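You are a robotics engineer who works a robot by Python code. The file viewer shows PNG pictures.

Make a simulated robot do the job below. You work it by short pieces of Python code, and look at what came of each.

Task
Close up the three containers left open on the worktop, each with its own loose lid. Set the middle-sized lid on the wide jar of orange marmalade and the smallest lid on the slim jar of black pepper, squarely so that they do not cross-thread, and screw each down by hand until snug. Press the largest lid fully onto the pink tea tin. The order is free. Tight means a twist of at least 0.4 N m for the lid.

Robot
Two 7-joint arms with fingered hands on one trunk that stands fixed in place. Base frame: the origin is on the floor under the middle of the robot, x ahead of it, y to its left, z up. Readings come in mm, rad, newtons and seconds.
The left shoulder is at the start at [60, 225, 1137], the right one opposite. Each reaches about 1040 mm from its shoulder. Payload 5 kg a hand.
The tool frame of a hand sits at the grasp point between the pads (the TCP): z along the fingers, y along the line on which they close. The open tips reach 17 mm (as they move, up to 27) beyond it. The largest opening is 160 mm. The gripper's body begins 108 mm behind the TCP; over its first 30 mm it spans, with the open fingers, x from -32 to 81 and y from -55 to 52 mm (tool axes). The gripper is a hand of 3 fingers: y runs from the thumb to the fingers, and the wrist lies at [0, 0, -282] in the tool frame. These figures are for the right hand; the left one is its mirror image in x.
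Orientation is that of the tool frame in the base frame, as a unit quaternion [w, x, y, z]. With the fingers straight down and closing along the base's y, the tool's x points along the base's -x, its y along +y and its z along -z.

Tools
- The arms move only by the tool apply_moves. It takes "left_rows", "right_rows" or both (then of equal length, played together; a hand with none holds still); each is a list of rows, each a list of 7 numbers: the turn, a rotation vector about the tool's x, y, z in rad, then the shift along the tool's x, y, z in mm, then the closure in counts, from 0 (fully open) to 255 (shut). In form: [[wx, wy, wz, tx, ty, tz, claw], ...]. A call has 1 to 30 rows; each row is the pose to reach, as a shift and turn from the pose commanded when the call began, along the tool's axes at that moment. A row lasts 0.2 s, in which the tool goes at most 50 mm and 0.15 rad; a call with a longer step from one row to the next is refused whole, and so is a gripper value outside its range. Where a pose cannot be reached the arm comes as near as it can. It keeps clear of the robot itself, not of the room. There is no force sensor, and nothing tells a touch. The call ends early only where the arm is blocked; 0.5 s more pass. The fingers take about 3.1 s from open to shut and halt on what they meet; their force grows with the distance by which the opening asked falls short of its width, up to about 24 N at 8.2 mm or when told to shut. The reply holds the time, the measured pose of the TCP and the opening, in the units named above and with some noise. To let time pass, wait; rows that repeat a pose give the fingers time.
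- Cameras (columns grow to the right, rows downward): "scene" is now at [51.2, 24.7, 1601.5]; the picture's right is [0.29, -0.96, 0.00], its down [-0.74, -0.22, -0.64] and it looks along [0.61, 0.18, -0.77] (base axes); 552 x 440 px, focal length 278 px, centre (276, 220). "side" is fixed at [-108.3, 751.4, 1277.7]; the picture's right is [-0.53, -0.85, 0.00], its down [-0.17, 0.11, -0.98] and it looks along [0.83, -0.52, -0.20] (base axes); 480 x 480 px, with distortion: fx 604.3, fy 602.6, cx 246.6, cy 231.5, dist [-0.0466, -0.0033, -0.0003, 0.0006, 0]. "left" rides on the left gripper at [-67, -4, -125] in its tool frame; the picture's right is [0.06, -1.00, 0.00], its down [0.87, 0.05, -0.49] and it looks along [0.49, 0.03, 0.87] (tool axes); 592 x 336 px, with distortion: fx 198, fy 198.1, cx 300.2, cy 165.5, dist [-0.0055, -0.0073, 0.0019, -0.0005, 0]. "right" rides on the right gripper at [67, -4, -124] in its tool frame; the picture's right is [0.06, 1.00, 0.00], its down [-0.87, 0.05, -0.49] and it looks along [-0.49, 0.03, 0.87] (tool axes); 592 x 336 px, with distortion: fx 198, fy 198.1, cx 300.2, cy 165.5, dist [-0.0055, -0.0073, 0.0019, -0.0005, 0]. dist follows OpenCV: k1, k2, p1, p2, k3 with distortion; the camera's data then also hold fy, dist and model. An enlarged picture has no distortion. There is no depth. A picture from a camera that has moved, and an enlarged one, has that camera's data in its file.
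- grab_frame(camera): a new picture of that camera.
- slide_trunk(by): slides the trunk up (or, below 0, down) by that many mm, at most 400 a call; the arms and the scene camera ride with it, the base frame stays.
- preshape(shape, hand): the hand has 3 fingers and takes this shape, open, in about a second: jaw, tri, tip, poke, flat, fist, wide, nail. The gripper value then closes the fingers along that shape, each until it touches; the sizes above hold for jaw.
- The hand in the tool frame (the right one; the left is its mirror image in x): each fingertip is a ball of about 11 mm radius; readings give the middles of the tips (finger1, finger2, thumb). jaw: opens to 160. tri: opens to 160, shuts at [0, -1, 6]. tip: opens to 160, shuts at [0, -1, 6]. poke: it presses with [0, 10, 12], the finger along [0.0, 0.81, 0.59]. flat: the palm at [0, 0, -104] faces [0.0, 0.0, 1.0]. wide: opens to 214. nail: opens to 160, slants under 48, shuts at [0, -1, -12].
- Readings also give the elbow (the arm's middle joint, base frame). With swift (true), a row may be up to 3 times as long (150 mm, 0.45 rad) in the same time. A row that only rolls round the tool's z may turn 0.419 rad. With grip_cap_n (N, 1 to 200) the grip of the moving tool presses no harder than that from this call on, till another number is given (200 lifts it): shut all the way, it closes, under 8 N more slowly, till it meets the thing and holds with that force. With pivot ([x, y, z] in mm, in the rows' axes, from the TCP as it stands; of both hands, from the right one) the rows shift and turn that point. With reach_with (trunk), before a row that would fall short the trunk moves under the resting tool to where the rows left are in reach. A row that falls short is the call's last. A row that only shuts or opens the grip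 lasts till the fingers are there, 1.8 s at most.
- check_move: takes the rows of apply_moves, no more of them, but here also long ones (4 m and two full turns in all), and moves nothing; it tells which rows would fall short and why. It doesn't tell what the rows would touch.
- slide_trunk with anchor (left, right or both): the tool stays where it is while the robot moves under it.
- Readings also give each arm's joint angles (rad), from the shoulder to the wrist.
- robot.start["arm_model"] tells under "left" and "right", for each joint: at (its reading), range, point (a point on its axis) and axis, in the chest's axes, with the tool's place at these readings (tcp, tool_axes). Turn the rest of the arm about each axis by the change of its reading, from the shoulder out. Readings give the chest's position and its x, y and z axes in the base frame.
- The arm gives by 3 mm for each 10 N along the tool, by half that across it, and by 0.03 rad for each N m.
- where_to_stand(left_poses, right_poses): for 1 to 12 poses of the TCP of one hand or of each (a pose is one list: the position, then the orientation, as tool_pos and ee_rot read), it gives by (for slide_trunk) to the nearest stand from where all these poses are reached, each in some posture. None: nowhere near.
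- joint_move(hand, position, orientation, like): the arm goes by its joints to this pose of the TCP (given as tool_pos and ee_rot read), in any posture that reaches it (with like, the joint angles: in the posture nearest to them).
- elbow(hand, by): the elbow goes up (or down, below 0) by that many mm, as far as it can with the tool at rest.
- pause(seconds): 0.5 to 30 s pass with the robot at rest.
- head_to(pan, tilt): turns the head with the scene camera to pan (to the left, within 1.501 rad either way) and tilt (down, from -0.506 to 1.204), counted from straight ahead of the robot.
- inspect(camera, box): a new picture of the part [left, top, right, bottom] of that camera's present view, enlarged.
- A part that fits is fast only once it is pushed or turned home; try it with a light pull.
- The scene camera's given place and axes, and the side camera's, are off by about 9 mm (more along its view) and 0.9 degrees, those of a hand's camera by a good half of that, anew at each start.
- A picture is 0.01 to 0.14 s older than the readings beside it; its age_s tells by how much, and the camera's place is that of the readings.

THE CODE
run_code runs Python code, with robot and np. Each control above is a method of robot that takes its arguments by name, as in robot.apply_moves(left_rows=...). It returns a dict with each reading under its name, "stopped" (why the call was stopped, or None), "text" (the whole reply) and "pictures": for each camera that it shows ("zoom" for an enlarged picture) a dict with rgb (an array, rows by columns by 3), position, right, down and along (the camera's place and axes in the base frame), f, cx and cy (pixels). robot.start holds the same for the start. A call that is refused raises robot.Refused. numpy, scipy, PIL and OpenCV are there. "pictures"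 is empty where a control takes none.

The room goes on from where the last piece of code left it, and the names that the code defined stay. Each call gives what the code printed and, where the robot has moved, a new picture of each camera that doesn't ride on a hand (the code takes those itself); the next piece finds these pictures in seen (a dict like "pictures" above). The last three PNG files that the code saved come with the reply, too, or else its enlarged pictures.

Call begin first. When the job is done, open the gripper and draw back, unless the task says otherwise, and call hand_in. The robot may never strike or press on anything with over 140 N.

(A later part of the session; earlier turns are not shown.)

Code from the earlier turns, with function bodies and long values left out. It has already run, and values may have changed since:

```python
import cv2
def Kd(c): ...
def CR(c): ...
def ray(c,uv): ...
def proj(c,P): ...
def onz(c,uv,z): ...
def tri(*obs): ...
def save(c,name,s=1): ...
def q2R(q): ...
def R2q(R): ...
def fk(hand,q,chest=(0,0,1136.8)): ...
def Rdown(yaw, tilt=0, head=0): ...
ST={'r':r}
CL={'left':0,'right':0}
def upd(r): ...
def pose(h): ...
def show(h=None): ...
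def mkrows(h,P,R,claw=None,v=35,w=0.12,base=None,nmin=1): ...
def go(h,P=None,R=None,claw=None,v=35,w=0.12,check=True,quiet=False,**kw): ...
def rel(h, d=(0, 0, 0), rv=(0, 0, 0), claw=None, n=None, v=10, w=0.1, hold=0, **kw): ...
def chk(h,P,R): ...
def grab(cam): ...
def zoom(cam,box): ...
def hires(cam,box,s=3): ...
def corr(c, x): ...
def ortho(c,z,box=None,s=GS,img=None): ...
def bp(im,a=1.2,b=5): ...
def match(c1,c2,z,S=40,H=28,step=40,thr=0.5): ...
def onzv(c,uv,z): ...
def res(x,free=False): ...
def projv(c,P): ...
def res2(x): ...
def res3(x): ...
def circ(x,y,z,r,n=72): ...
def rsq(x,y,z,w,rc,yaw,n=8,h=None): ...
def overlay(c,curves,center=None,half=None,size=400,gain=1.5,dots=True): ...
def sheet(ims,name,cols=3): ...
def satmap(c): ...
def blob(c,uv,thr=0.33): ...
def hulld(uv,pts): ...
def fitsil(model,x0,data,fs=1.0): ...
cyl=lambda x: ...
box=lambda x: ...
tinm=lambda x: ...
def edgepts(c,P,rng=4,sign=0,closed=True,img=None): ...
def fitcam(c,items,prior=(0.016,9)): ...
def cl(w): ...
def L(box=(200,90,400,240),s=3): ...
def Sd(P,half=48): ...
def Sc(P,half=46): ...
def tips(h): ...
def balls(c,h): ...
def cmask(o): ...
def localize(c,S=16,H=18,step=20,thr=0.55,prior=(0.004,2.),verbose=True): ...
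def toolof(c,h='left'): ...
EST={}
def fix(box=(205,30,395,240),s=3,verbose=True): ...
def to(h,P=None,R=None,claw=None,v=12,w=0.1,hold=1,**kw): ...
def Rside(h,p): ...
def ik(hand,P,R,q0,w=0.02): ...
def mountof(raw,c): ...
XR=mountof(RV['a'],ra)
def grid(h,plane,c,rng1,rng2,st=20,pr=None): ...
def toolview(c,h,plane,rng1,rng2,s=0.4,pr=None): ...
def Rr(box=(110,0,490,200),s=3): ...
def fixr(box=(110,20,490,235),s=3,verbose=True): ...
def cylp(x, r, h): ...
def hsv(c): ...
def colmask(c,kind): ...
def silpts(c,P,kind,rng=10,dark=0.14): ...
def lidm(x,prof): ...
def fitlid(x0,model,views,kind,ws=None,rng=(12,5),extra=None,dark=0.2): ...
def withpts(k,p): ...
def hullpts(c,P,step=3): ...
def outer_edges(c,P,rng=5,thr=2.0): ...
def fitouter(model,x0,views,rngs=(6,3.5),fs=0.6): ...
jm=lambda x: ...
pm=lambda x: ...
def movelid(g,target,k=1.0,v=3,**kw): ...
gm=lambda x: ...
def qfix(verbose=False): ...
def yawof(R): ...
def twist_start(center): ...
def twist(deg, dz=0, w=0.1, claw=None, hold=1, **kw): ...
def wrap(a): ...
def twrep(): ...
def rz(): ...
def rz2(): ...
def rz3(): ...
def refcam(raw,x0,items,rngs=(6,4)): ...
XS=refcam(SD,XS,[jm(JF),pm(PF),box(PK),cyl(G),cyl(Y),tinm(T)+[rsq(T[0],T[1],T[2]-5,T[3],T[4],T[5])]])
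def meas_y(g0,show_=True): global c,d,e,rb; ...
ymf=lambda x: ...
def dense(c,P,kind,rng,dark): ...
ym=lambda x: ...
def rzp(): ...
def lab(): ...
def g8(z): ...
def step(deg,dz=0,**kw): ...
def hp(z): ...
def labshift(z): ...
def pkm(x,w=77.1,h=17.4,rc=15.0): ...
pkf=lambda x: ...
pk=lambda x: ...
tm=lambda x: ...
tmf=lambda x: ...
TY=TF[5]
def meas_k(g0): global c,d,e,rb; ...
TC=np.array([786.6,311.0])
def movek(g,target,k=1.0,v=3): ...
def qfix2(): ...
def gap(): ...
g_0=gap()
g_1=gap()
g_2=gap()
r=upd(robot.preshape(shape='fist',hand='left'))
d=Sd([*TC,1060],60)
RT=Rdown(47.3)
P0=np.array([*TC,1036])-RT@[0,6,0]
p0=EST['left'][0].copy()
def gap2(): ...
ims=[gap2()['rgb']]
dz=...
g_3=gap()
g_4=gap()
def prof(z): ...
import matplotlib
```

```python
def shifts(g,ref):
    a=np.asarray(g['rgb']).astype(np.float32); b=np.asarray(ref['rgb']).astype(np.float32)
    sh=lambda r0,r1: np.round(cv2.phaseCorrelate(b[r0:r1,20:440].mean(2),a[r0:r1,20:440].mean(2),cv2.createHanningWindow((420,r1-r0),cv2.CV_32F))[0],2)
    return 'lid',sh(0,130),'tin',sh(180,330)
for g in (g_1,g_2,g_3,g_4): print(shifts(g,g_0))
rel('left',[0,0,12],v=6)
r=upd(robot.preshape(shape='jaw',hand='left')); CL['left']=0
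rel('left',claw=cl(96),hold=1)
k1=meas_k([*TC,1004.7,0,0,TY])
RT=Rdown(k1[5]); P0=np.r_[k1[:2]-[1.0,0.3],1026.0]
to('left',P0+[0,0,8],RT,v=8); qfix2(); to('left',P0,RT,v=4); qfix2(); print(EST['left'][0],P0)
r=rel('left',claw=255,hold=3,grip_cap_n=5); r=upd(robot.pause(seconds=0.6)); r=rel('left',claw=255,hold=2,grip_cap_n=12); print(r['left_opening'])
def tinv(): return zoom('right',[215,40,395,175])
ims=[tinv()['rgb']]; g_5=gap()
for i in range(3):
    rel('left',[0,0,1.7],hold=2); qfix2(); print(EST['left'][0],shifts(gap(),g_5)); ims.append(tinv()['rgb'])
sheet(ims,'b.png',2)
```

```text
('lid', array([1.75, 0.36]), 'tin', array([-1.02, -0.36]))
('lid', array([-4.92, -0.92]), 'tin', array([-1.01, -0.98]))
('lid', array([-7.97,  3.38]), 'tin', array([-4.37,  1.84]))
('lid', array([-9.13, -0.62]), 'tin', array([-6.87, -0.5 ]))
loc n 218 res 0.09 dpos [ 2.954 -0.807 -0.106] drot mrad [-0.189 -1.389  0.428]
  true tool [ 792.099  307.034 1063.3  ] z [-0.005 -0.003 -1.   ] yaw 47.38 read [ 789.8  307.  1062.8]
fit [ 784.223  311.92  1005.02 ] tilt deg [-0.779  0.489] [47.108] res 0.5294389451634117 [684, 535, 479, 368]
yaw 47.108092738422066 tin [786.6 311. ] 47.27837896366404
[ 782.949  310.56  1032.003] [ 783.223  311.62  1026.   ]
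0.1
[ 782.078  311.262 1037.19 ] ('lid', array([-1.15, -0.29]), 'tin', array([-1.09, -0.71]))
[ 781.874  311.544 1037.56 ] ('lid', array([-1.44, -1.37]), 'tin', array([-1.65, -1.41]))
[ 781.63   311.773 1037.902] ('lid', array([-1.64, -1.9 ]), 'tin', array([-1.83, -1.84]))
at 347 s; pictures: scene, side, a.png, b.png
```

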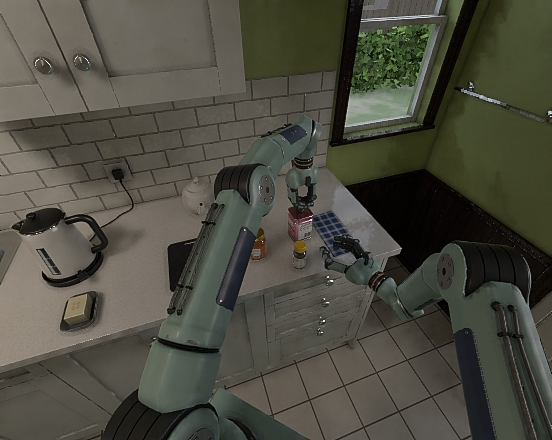

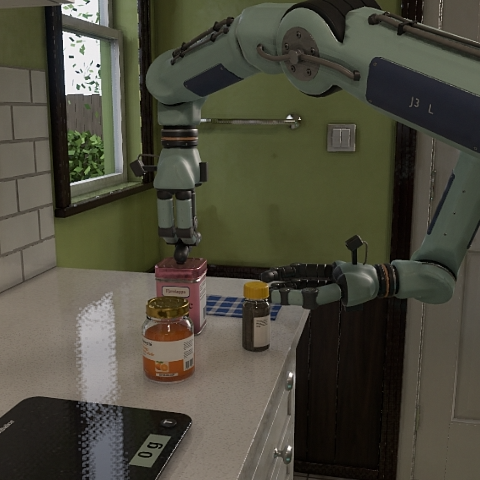

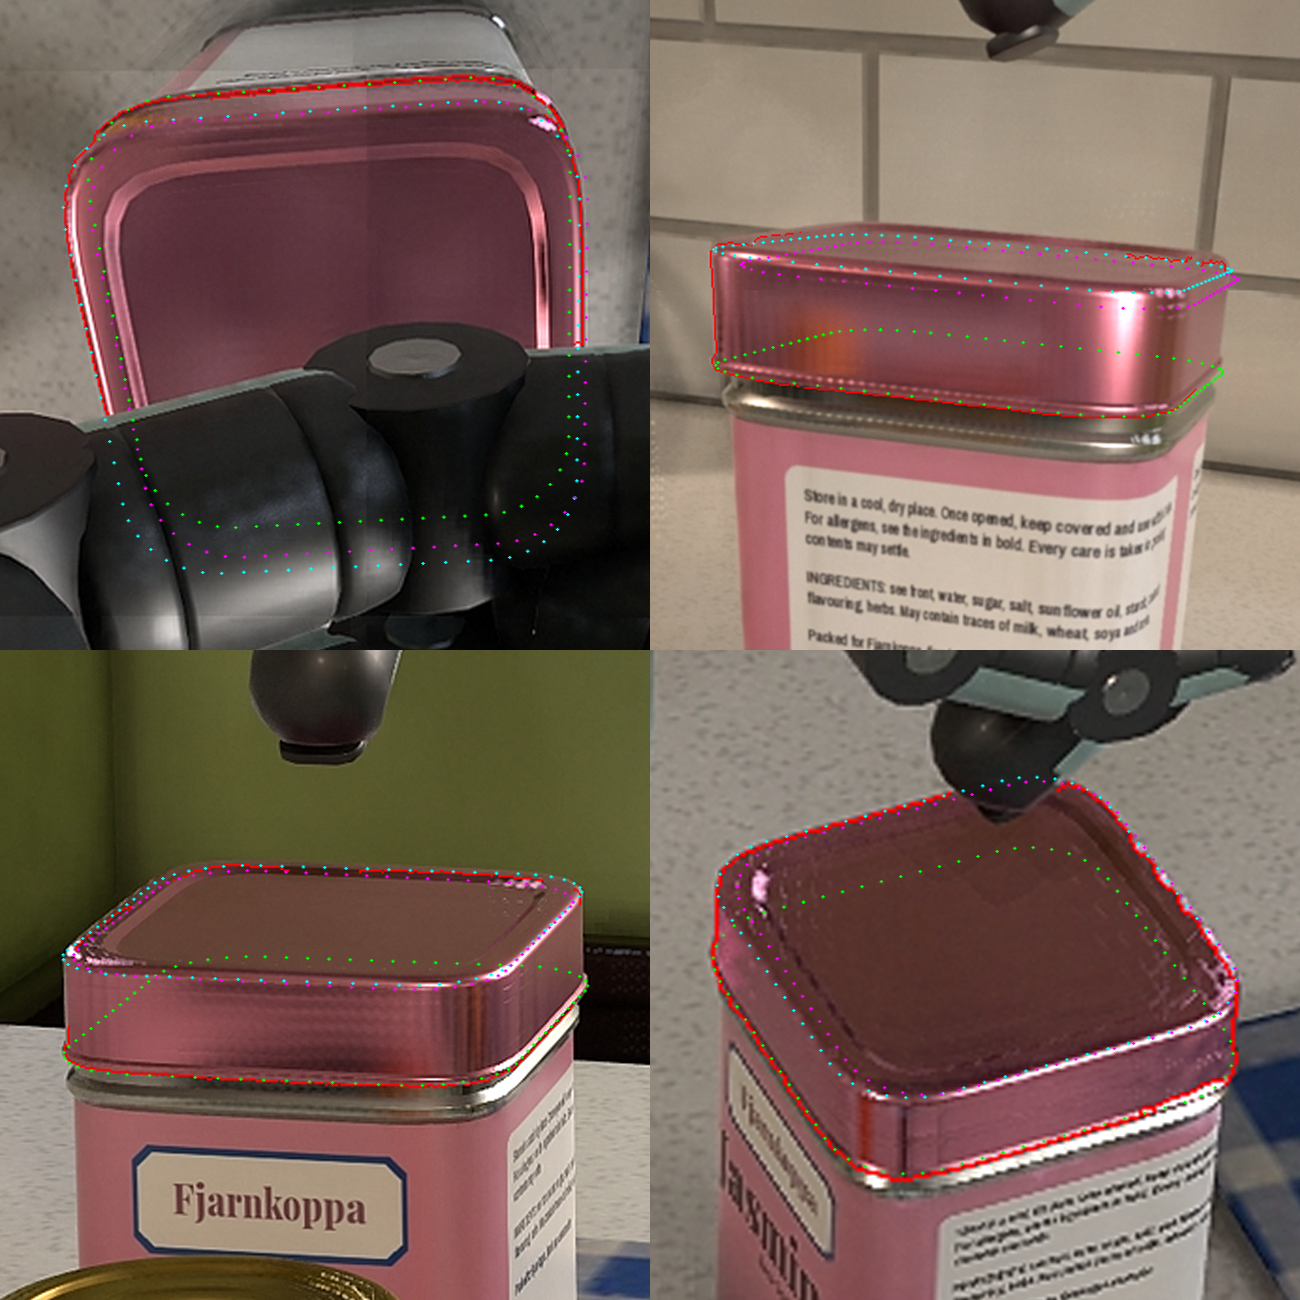

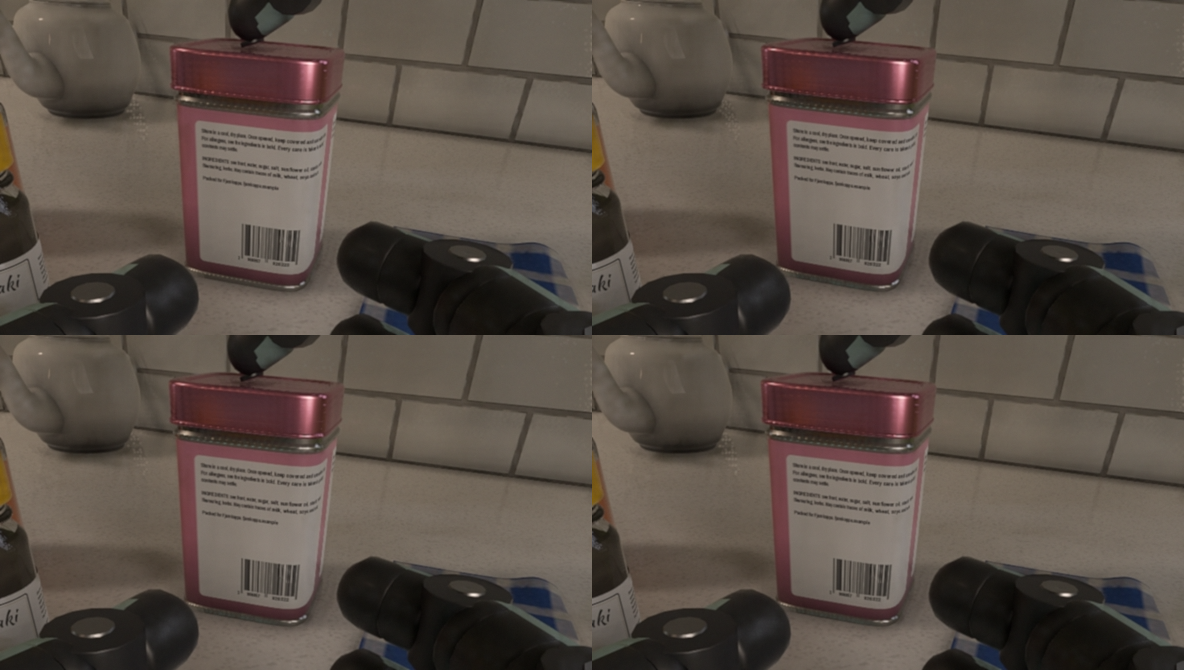

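```python
print(ST['r']['left_shape'],ST['r']['left_fingertips'])
r=rel('left',[0,0,40],v=8); print(r['text'])
go('left',[740,300,1085],Rdown(47.3),v=15)
z=corr(hires('side',[130,130,260,270],3),XS); e=Sc(pose('left')[0]+[0,0,40],40)
save(z,'a.png'); save(e,'b.png',1.5); print(ST['r']['left_fingertips'])
```

```text
jaw [[-15.1, -32.9, -26.9], [14.8, -31.3, -24.9], [-0.5, 5.9, -0.8]]
time: 350.7
left_tool_pos: [780.4, 313.0, 1069.5]
left_ee_rot: [-0.001, -0.403, 0.915, -0.002]
left_opening: 0.1
left_shape: jaw
left_fingertips: [[-15.3, -32.9, -26.0], [14.8, -31.3, -24.9], [-0.5, 2.4, 1.8]]
left_joint angles: [0.019, 1.04, -0.077, 0.623, -0.829, 1.766, 1.822]
left_elbow: [427.5, 292.0, 1354.0]
right_tool_pos: [715.8, 170.5, 970.1]
right_ee_rot: [-0.352, 0.627, 0.376, 0.585]
right_opening: 40.4
right_shape: jaw
right_fingertips: [[14.8, 30.2, 6.6], [-14.0, 30.7, 5.5], [0.3, -31.6, 4.9]]
right_joint angles: [-0.396, 1.306, -0.36, 1.606, -0.408, -1.511, 2.279]
right_elbow: [434.8, -116.5, 1311.3]
left joints allow a turn about the tool's z of: [4.887, -1.222]
trunk travel left (down, up): [-580.0, 10.0]
chest position: [0.9, -0.7, 1196.2]
chest axes: [[1.0, -0.0001, -0.0002], [0.0001, 1.0, -0.0001], [0.0002, 0.0001, 1.0]]
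head pan, tilt: [0.45, 0.723]
left at [ 739.8  298.7 1084.4] err [-0.2 -1.3 -0.6] ang [0.105 0.046 0.422] open 0.1
[[-15.3, -32.9, -26.0], [14.8, -31.3, -24.9], [-0.5, 2.4, 1.8]]
at 355 s; pictures: scene, side, a.png, b.png
```

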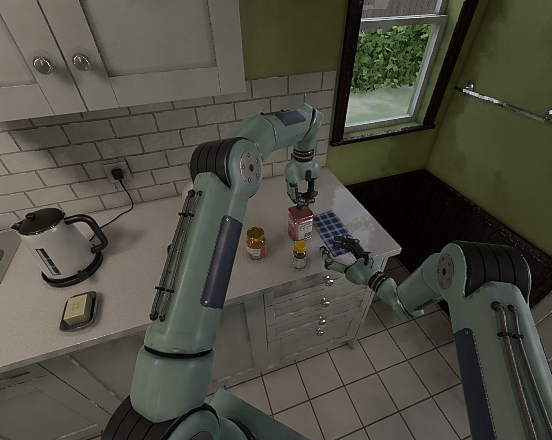

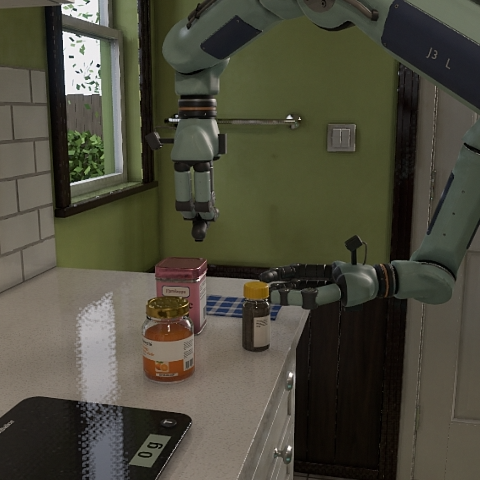

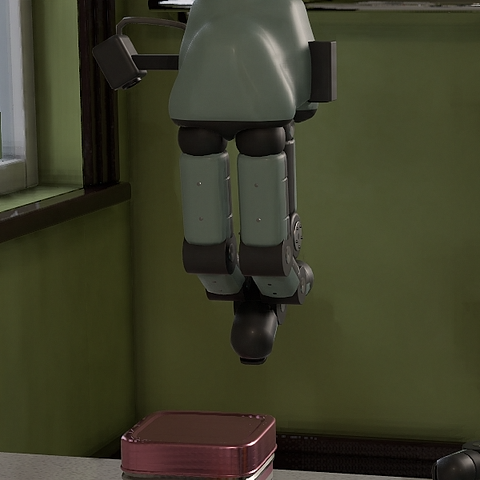

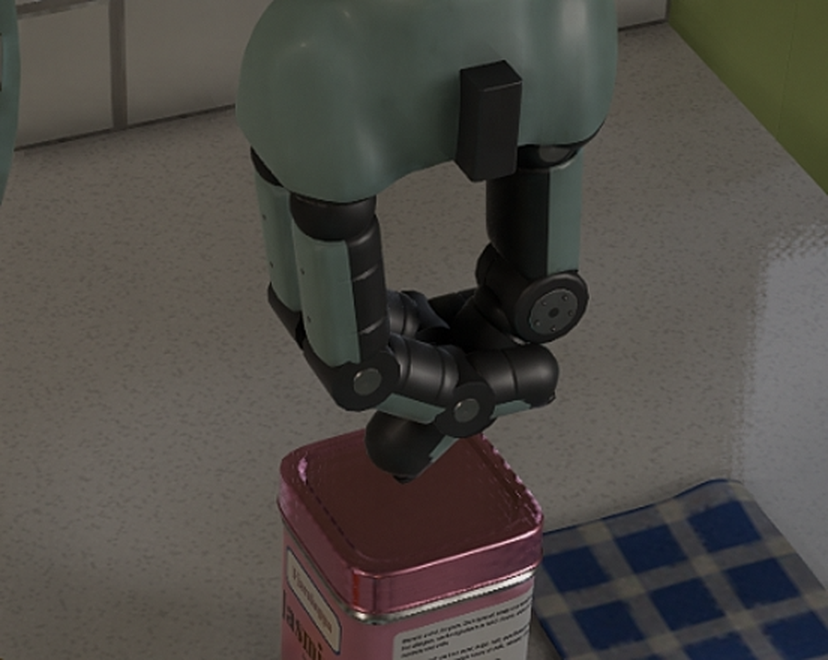

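```python
def hs(tag):
    r=ST['r']; print(tag,r['time'],r['left_shape'],r['left_opening'],r['left_fingertips'],r['stopped']); return r['left_opening']
rel('left',claw=0,hold=4,grip_cap_n=200); o=hs('open')
if o<50:
    for sh in ('flat','wide'):
        upd(robot.preshape(shape=sh,hand='left')); o=hs(sh); upd(robot.pause(seconds=1)); o=hs(sh)
        if o>50: break
e=Sc(pose('left')[0]+[0,0,40],50); save(e,'b.png',1.5)
```

```text
open 362.6 jaw 0.1 [[-14.9, -35.7, -21.6], [15.2, -35.2, -19.7], [-0.1, -8.9, 12.6]] None
flat 363.9 flat 152.5 [[-14.7, -33.0, -6.3], [14.6, -31.3, -6.9], [0.6, -8.2, 15.0]] None
flat 364.9 flat 152.5 [[-15.0, -28.1, 0.0], [14.9, -28.2, -0.8], [0.2, -5.6, 15.6]] None
at 365 s; pictures: scene, side, b.png
```

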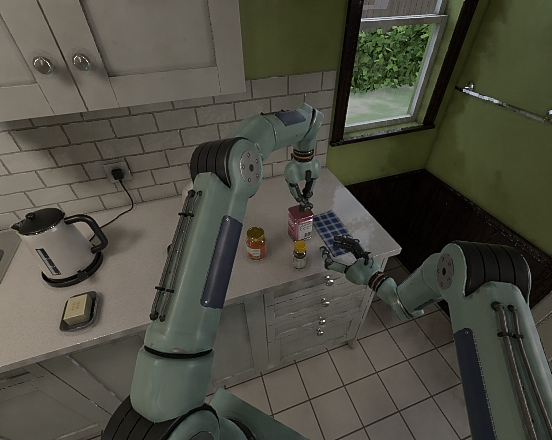

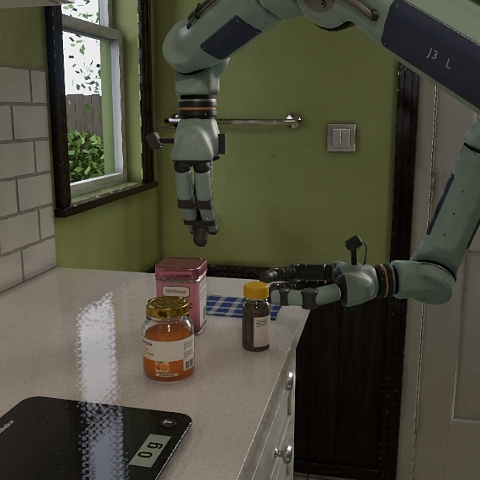

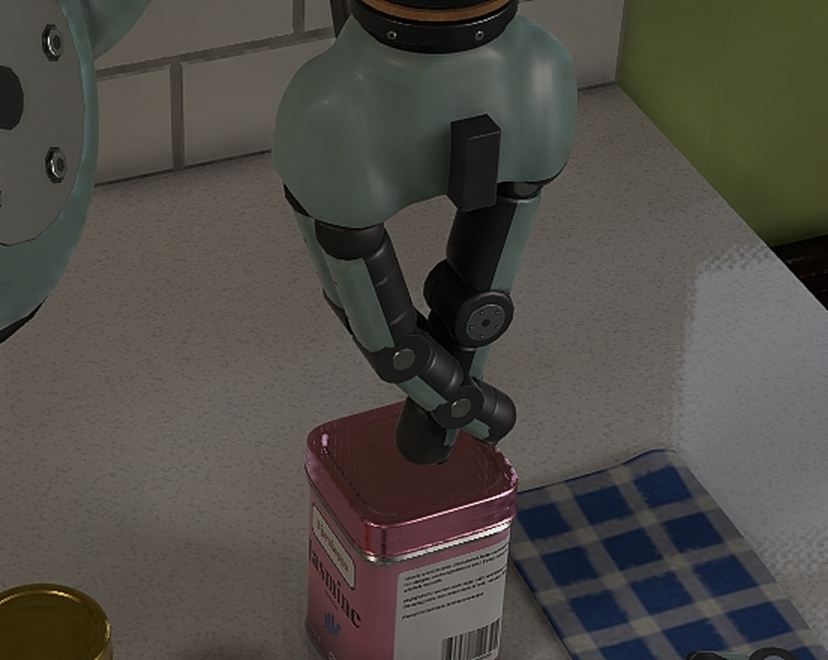

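```python
free=lambda: ST['r']['left_fingertips'][0][1]>20 and ST['r']['left_fingertips'][1][1]>20
for i in range(5):
    upd(robot.pause(seconds=2)); hs('wait')
    if free(): break
if not free():
    upd(robot.preshape(shape='wide',hand='left')); hs('wide')
    for i in range(5):
        upd(robot.pause(seconds=2)); hs('wait')
        if free(): break
e=Sc(pose('left')[0]+[0,0,40],50); save(e,'b.png',1.5)
```

```text
wait 366.9 flat 152.5 [[-15.2, -27.7, -0.8], [15.0, -28.0, 0.3], [-0.3, -5.1, 15.5]] None
wait 368.9 flat 152.5 [[-15.2, -27.7, -0.8], [14.5, -27.1, 0.7], [-0.1, -5.9, 14.7]] None
wait 370.9 flat 152.5 [[-15.1, -27.6, -1.4], [14.5, -27.1, 0.7], [-0.1, -5.9, 14.7]] None
wait 372.9 flat 152.5 [[-15.1, -27.6, -1.4], [14.5, -27.1, 0.7], [-0.4, -4.3, 14.6]] None
wait 374.9 flat 152.5 [[-15.1, -27.6, -1.4], [14.5, -27.1, 0.7], [-0.4, -4.3, 14.6]] None
wide 375.8 wide 72.1 [[-14.7, -27.2, -6.0], [15.4, -26.9, -5.8], [-0.4, 2.2, 8.0]] None
wait 378.2 wide 0.0 [[-14.6, -28.0, -7.9], [14.6, -27.0, -6.7], [-0.4, 2.2, 8.0]] None
wait 380.7 wide 0.0 [[-14.6, -28.0, -7.9], [14.6, -27.0, -6.7], [-0.4, 2.2, 8.0]] None
wait 383.2 wide 0.0 [[-14.6, -28.0, -7.9], [14.6, -27.0, -6.7], [0.1, 0.8, 8.2]] None
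wait 385.5 wide 0.0 [[-14.6, -28.0, -7.9], [14.6, -27.0, -6.7], [0.1, 0.8, 8.2]] None
wait 387.9 wide 0.0 [[-14.6, -28.0, -7.9], [14.6, -27.0, -6.7], [0.1, 0.8, 8.2]] None
at 390 s; pictures: scene, side, b.png
```

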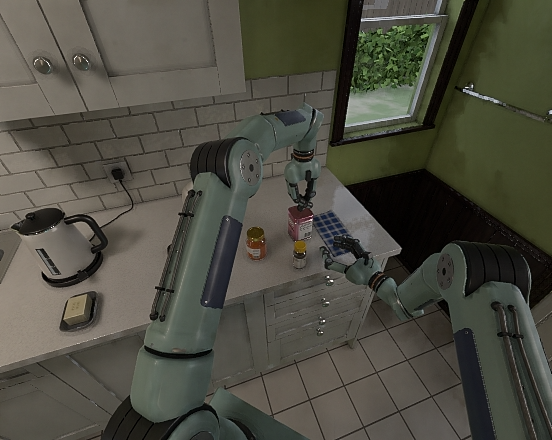

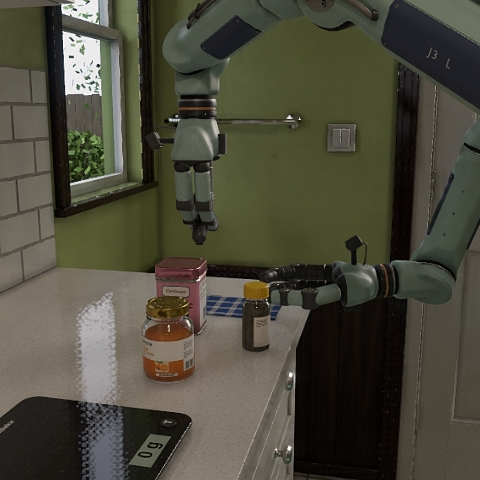

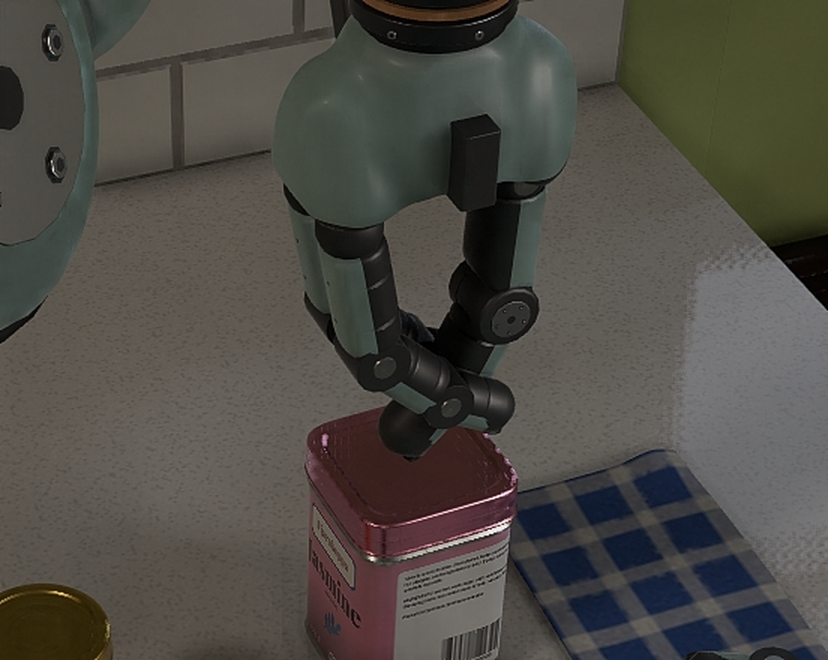

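```python
ims=[]
for sh in ('fist','poke'):
    upd(robot.preshape(shape=sh,hand='left')); hs(sh); upd(robot.pause(seconds=1.5)); hs(sh)
    ims.append(Sc(pose('left')[0]+[0,0,40],45)['rgb'])
sheet(ims,'b.png',2)
```

```text
fist 393.1 fist 0.0 [[-14.4, -45.7, -30.7], [15.7, -44.0, -30.0], [-0.5, 3.5, -4.5]] None
fist 394.6 fist 0.0 [[-14.1, -46.6, -33.9], [15.2, -47.0, -33.0], [-0.4, 2.4, -6.9]] None
poke 396.2 poke 0.0 [[-14.1, -6.7, -36.9], [14.6, -5.1, -36.8], [0.2, 37.6, -13.3]] None
poke 397.7 poke 0.0 [[-15.1, -6.8, -38.5], [14.1, -4.9, -36.3], [-0.4, 38.1, -14.8]] None
at 398 s; pictures: scene, side, b.png
```

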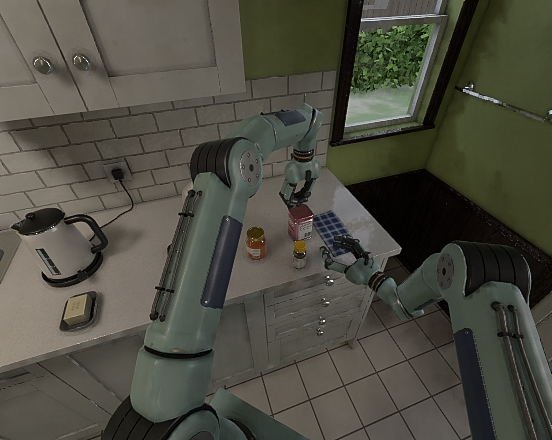

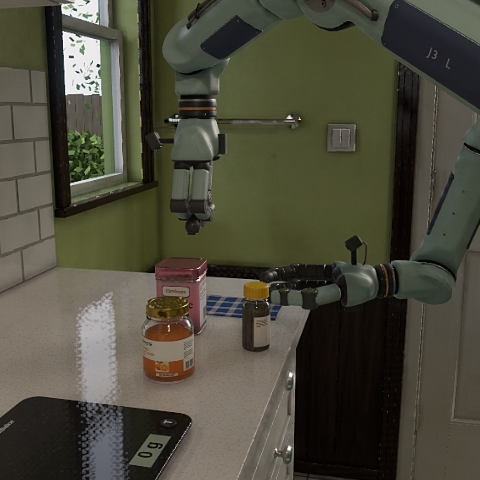

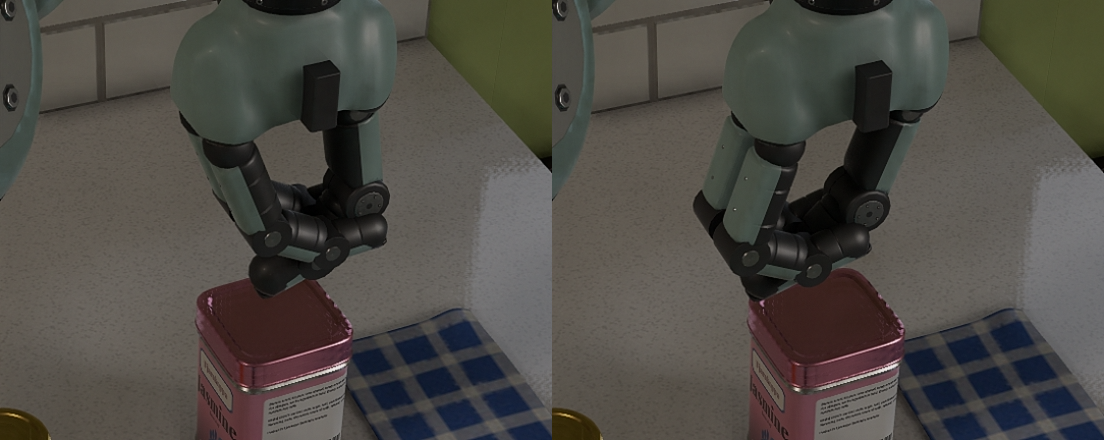

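```python
go('left',[600,330,1120],Rdown(-28),v=20); show('left')
def handview():
    p,R=pose('left'); d=Sd(p+[0,0,45],62); return toolview(d,'left','yz',(-100,100),(-140,40),s=0.4)
ims=[handview()]
for sh in ('fist','flat','wide','nail','poke'):
    upd(robot.preshape(shape=sh,hand='left')); upd(robot.pause(seconds=1.5)); hs(sh); ims.append(handview())
    if free(): break
sheet(ims,'a.png',3)
```

```text
left at [ 599.5  330.7 1119.1] err [-0.5  0.7 -0.9] ang [ 0.222 -0.055  0.017] open 0.0
left t 400.4 p [ 599.5  330.7 1119.1] z [-0.001 -0.004 -1.   ] y [ 0.47   0.883 -0.004] open 0.0 q [ 0.161  0.438  0.152  1.574 -0.841  1.379  0.853] elb [ 261.4  367.8 1506.3] stop None
fist 403.5 fist 0.0 [[-15.2, -44.5, -38.5], [14.7, -43.6, -38.9], [0.0, 7.4, -9.5]] None
flat 405.9 flat 152.1 [[-14.8, -29.1, -0.9], [14.9, -27.9, -0.5], [-0.2, -3.4, 13.6]] None
wide 408.6 wide 0.0 [[-15.6, -30.7, -8.9], [15.4, -30.7, -7.4], [0.2, 4.2, 7.8]] None
nail 412.7 nail 72.1 [[-15.6, -30.7, -8.9], [15.4, -30.7, -7.4], [-0.2, 1.7, 9.5]] None
poke 416.8 poke 0.0 [[-15.2, -4.1, -35.8], [15.0, -4.3, -36.7], [-0.1, 38.5, -16.7]] None
at 417 s; pictures: scene, side, a.png
```

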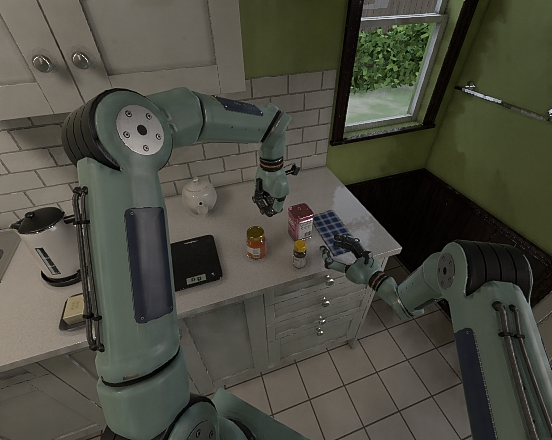

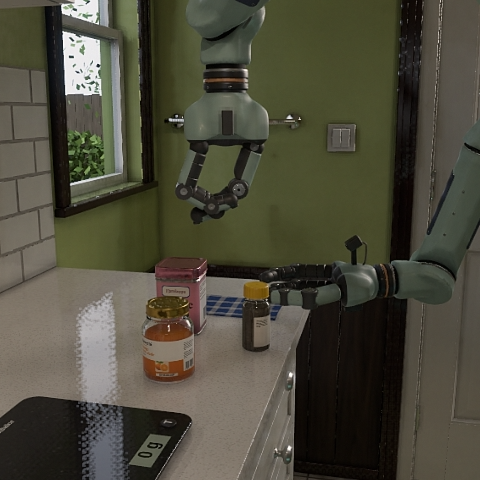

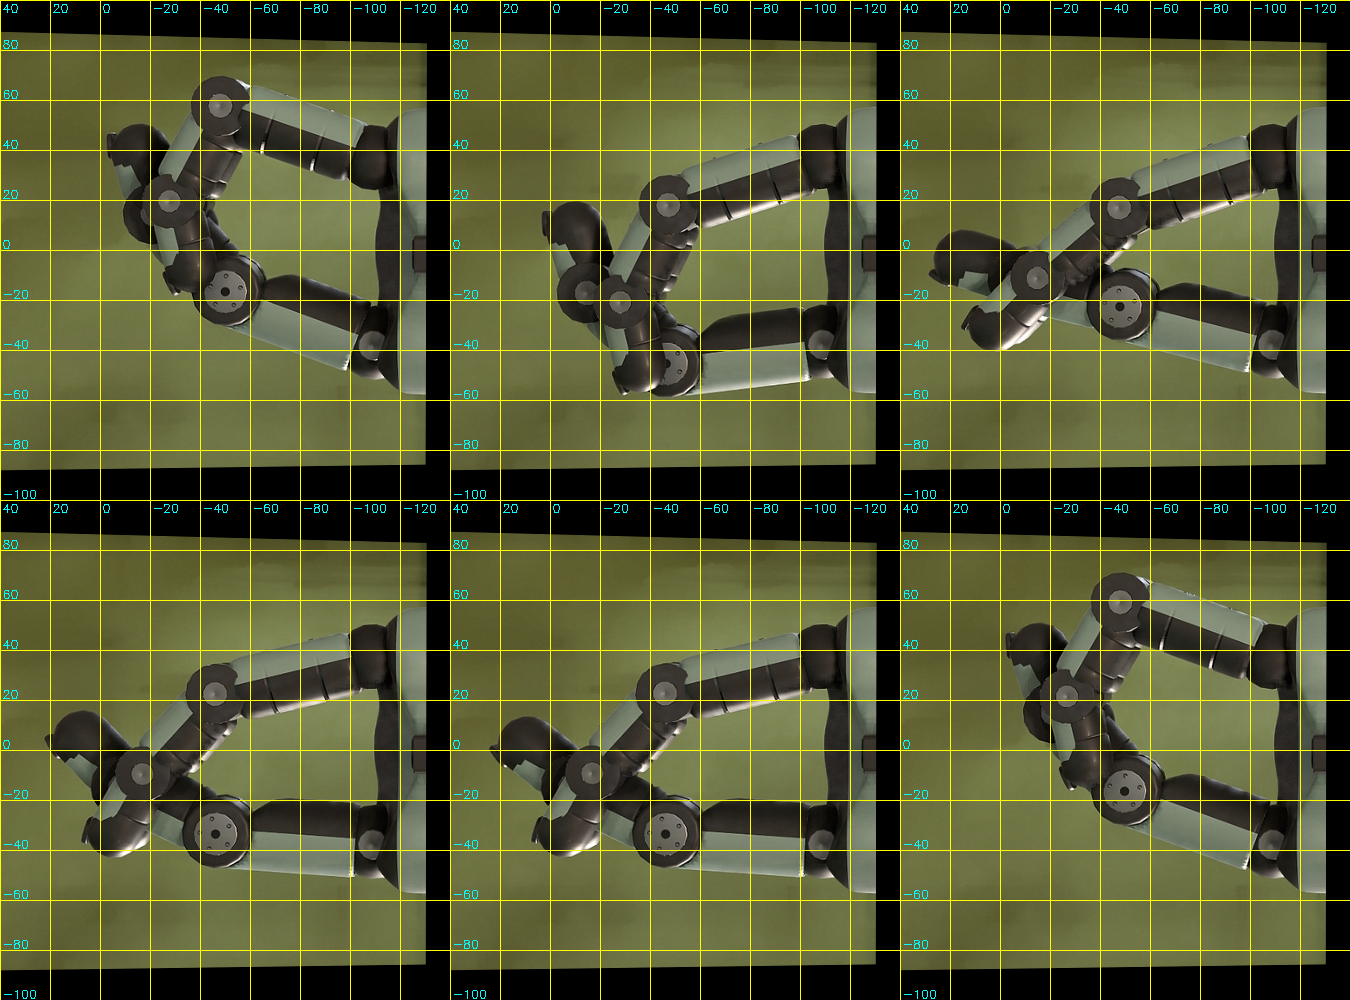

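```python
ims=[]
def tryseq(seq):
    for s_ in seq:
        if isinstance(s_,str): upd(robot.preshape(shape=s_,hand='left')); CL['left']=0
        elif isinstance(s_,float): upd(robot.pause(seconds=s_))
        else: rel('left',claw=s_,hold=2)
        hs(s_)
        t=ST['r']['left_fingertips']
        if min(t[0][1],t[1][1])>t[2][1]+8: print('UNCROSSED'); return True
    ims.append(handview()); return False
ok=tryseq([255,1.0]) or tryseq([0,'flat',1.0,'poke',1.0]) or tryseq(['fist',255,1.0]) or tryseq(['poke',1.0]) or tryseq(['flat',255,1.0]) or tryseq([0,1.0])
ims.append(handview()); sheet(ims,'a.png',4)
```

```text
255 417.6 poke 0.0 [[-15.2, -4.1, -35.8], [15.0, -4.3, -36.7], [-0.1, 38.5, -16.7]] None
1.0 418.6 poke 0.0 [[-15.2, -4.1, -35.8], [15.0, -4.3, -36.7], [-0.1, 38.5, -16.7]] None
0 424.1 poke 0.0 [[-15.2, -4.1, -35.8], [15.0, -4.3, -36.7], [-0.1, 38.5, -16.7]] None
flat 425.1 flat 152.2 [[-14.9, -18.9, 4.0], [15.0, -18.3, 4.4], [0.0, 6.0, 10.4]] None
1.0 426.1 flat 152.2 [[-14.9, -18.9, 4.0], [15.0, -18.3, 4.4], [-0.5, 5.1, 11.9]] None
poke 426.9 poke 0.1 [[-14.8, -2.6, -33.2], [14.9, -3.1, -34.1], [-0.3, 38.3, -15.7]] None
1.0 427.9 poke 0.1 [[-14.3, -2.1, -34.4], [15.1, -1.5, -34.8], [-0.1, 39.2, -17.7]] None
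fist 429.6 fist 0.1 [[-14.6, -39.9, -30.5], [15.4, -41.3, -33.2], [0.5, 9.0, -6.9]] None
255 430.4 fist 0.1 [[-15.1, -43.2, -32.1], [14.9, -43.4, -35.6], [-0.2, 7.7, -10.9]] None
1.0 431.4 fist 0.1 [[-15.4, -44.1, -34.1], [14.9, -44.2, -36.4], [0.1, 5.2, -10.4]] None
poke 433.1 poke 0.1 [[-14.5, -4.6, -35.8], [14.5, -5.7, -37.6], [-0.3, 37.8, -13.8]] None
1.0 434.1 poke 0.1 [[-14.8, -4.2, -37.0], [14.5, -5.1, -36.9], [0.3, 38.5, -14.9]] None
flat 434.9 flat 152.2 [[-14.9, -18.7, 2.7], [14.7, -21.1, 1.5], [0.0, 5.4, 12.3]] None
255 440.9 flat 152.2 [[-15.1, -20.4, 4.0], [15.4, -20.7, 3.1], [0.5, 3.1, 12.1]] None
1.0 441.9 flat 152.2 [[-15.1, -20.4, 4.0], [15.4, -20.7, 3.1], [0.7, 2.5, 12.7]] None
0 442.9 flat 152.2 [[-15.1, -20.4, 4.0], [15.4, -20.7, 3.1], [-0.2, 3.2, 11.5]] None
1.0 443.9 flat 152.2 [[-15.1, -20.4, 4.0], [15.4, -20.7, 3.1], [0.2, 3.3, 12.2]] None
at 444 s; pictures: scene, side, a.png
```

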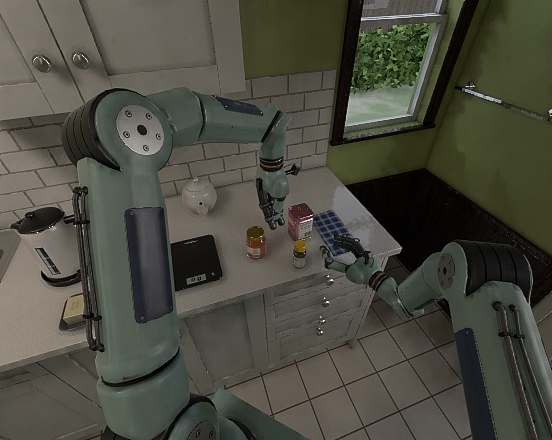

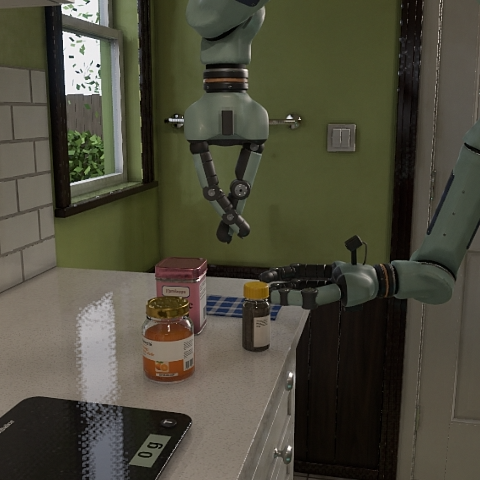

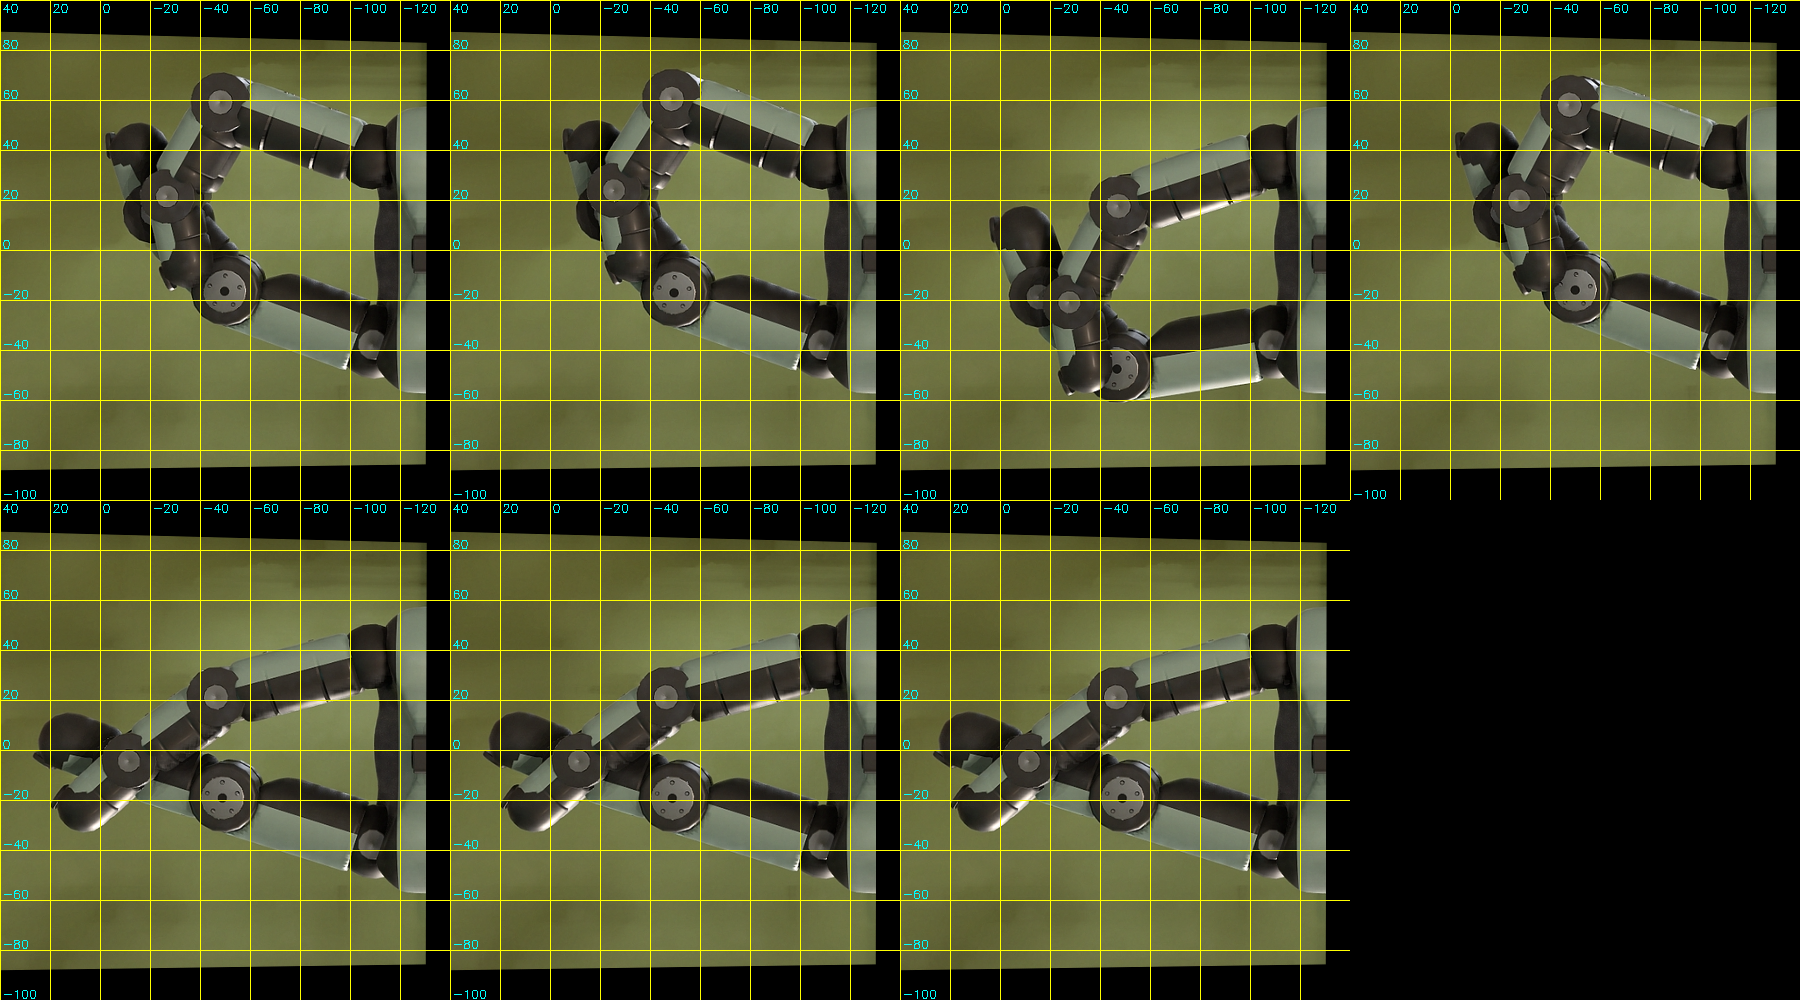

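```python
def sep():
    t=np.array(ST['r']['left_fingertips']); return round(float(t[2,1]-t[:2,1].mean()),1), t[:,1:].round(0).tolist()
def pulse(seq):
    for s_ in seq:
        upd(robot.preshape(shape=s_,hand='left')); CL['left']=0; print(s_,ST['r']['time'],ST['r']['left_opening'],sep())
        if sep()[0]<-8: return True
    return False
ok=pulse(['wide','wide','wide','flat','wide','flat','jaw','flat','tip','flat','tri','flat','wide','poke','wide','fist','wide','flat'])
print(ok)
```

```text
wide 444.9 34.3 (-39.5, [[111.0, -5.0], [-25.0, -4.0], [4.0, 7.0]])
True
at 445 s; pictures: scene, side
```

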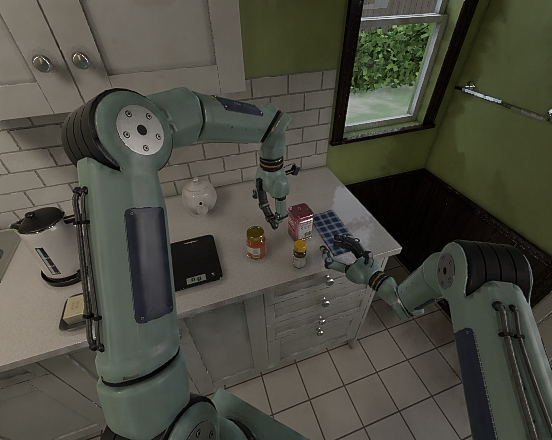

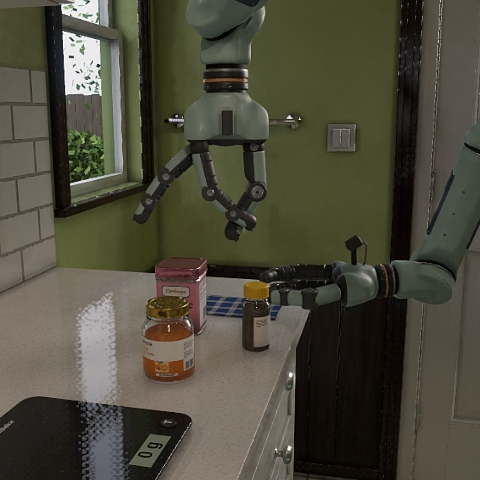

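```python
def sep():
    t=np.array(ST['r']['left_fingertips']); return round(float(t[2,1]-t[:2,1].min()),1), t[:,1:].round(0).tolist()
upd(robot.pause(seconds=2)); print(sep())
ok=sep()[0]<-8 or pulse(['wide','flat','wide','flat','wide','poke','flat','wide','poke','flat','wide'])
print(ok)
```

```text
(22.4, [[119.0, -12.0], [-32.0, -8.0], [-9.0, 9.0]])
wide 450.5 41.4 (22.4, [[119.0, -12.0], [-32.0, -8.0], [-9.0, 9.0]])
flat 451.8 0.1 (20.0, [[19.0, 19.0], [-15.0, 6.0], [5.0, 12.0]])
wide 452.7 177.6 (-224.3, [[114.0, -8.0], [112.0, -6.0], [-113.0, -9.0]])
True
at 453 s; pictures: scene, side
```

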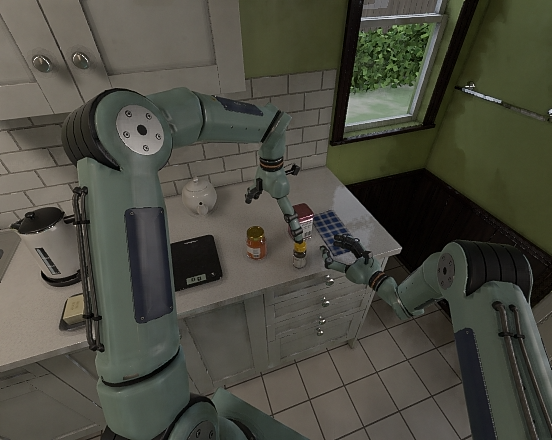

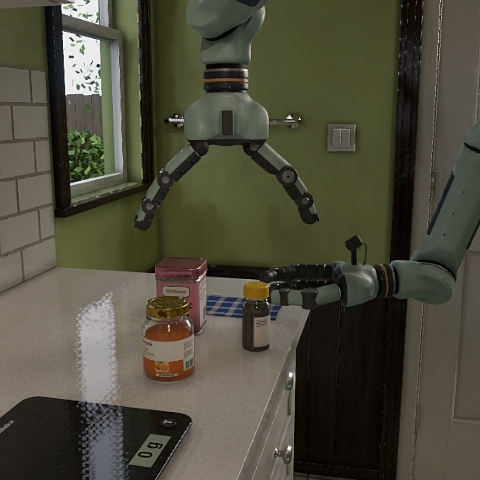

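```python
upd(robot.preshape(shape='jaw',hand='left')); CL['left']=0; rel('left',claw=cl(98),hold=2); o=hs('jaw'); assert 90<o<105
go('left',[720,320,1085],Rdown(47.3),v=20); go('left',[783,311,1066],Rdown(47.3),v=12)
rb0=fixr((110,0,490,230))
k1=meas_k([784,312,1004.9,0,0,TY])
```

```text
jaw 455.9 jaw 98.3 [[-15.1, 60.2, 7.0], [15.2, 59.3, 7.1], [0.0, -60.0, 4.8]] None
left at [ 721.2  320.  1087.4] err [1.2 0.  2.4] ang [ 0.033 -0.361 -0.09 ] open 98.3
left at [ 780.6  309.8 1065.9] err [-2.4 -1.2 -0.1] ang [0.   0.   0.12] open 98.3
loc n 127 res 0.1 dpos [ 1.522 -0.497 -1.782] drot mrad [-1.362 -1.164  0.275]
  true tool R [717.094 169.198 970.33 ] z [ 0.471  0.879 -0.072] y [ 0.882 -0.472 -0.001] read [715.5 170.7 970.1]
loc n 289 res 0.08 dpos [ 1.842 -1.161  0.199] drot mrad [ 0.423 -0.96   1.185]
  true tool [ 783.648  310.16  1065.082] z [ 0.    -0.001 -1.   ] yaw 47.19 read [ 780.6  309.8 1065.9]
fit [ 782.929  312.248 1005.351] tilt deg [ 0.086 -0.251] [48.447] res 0.560912404601936 [1054, 744, 400, 365]
yaw 48.44716797574922 tin [786.6 311. ] 47.27837896366404
at 460 s; pictures: scene, side, a.png
```

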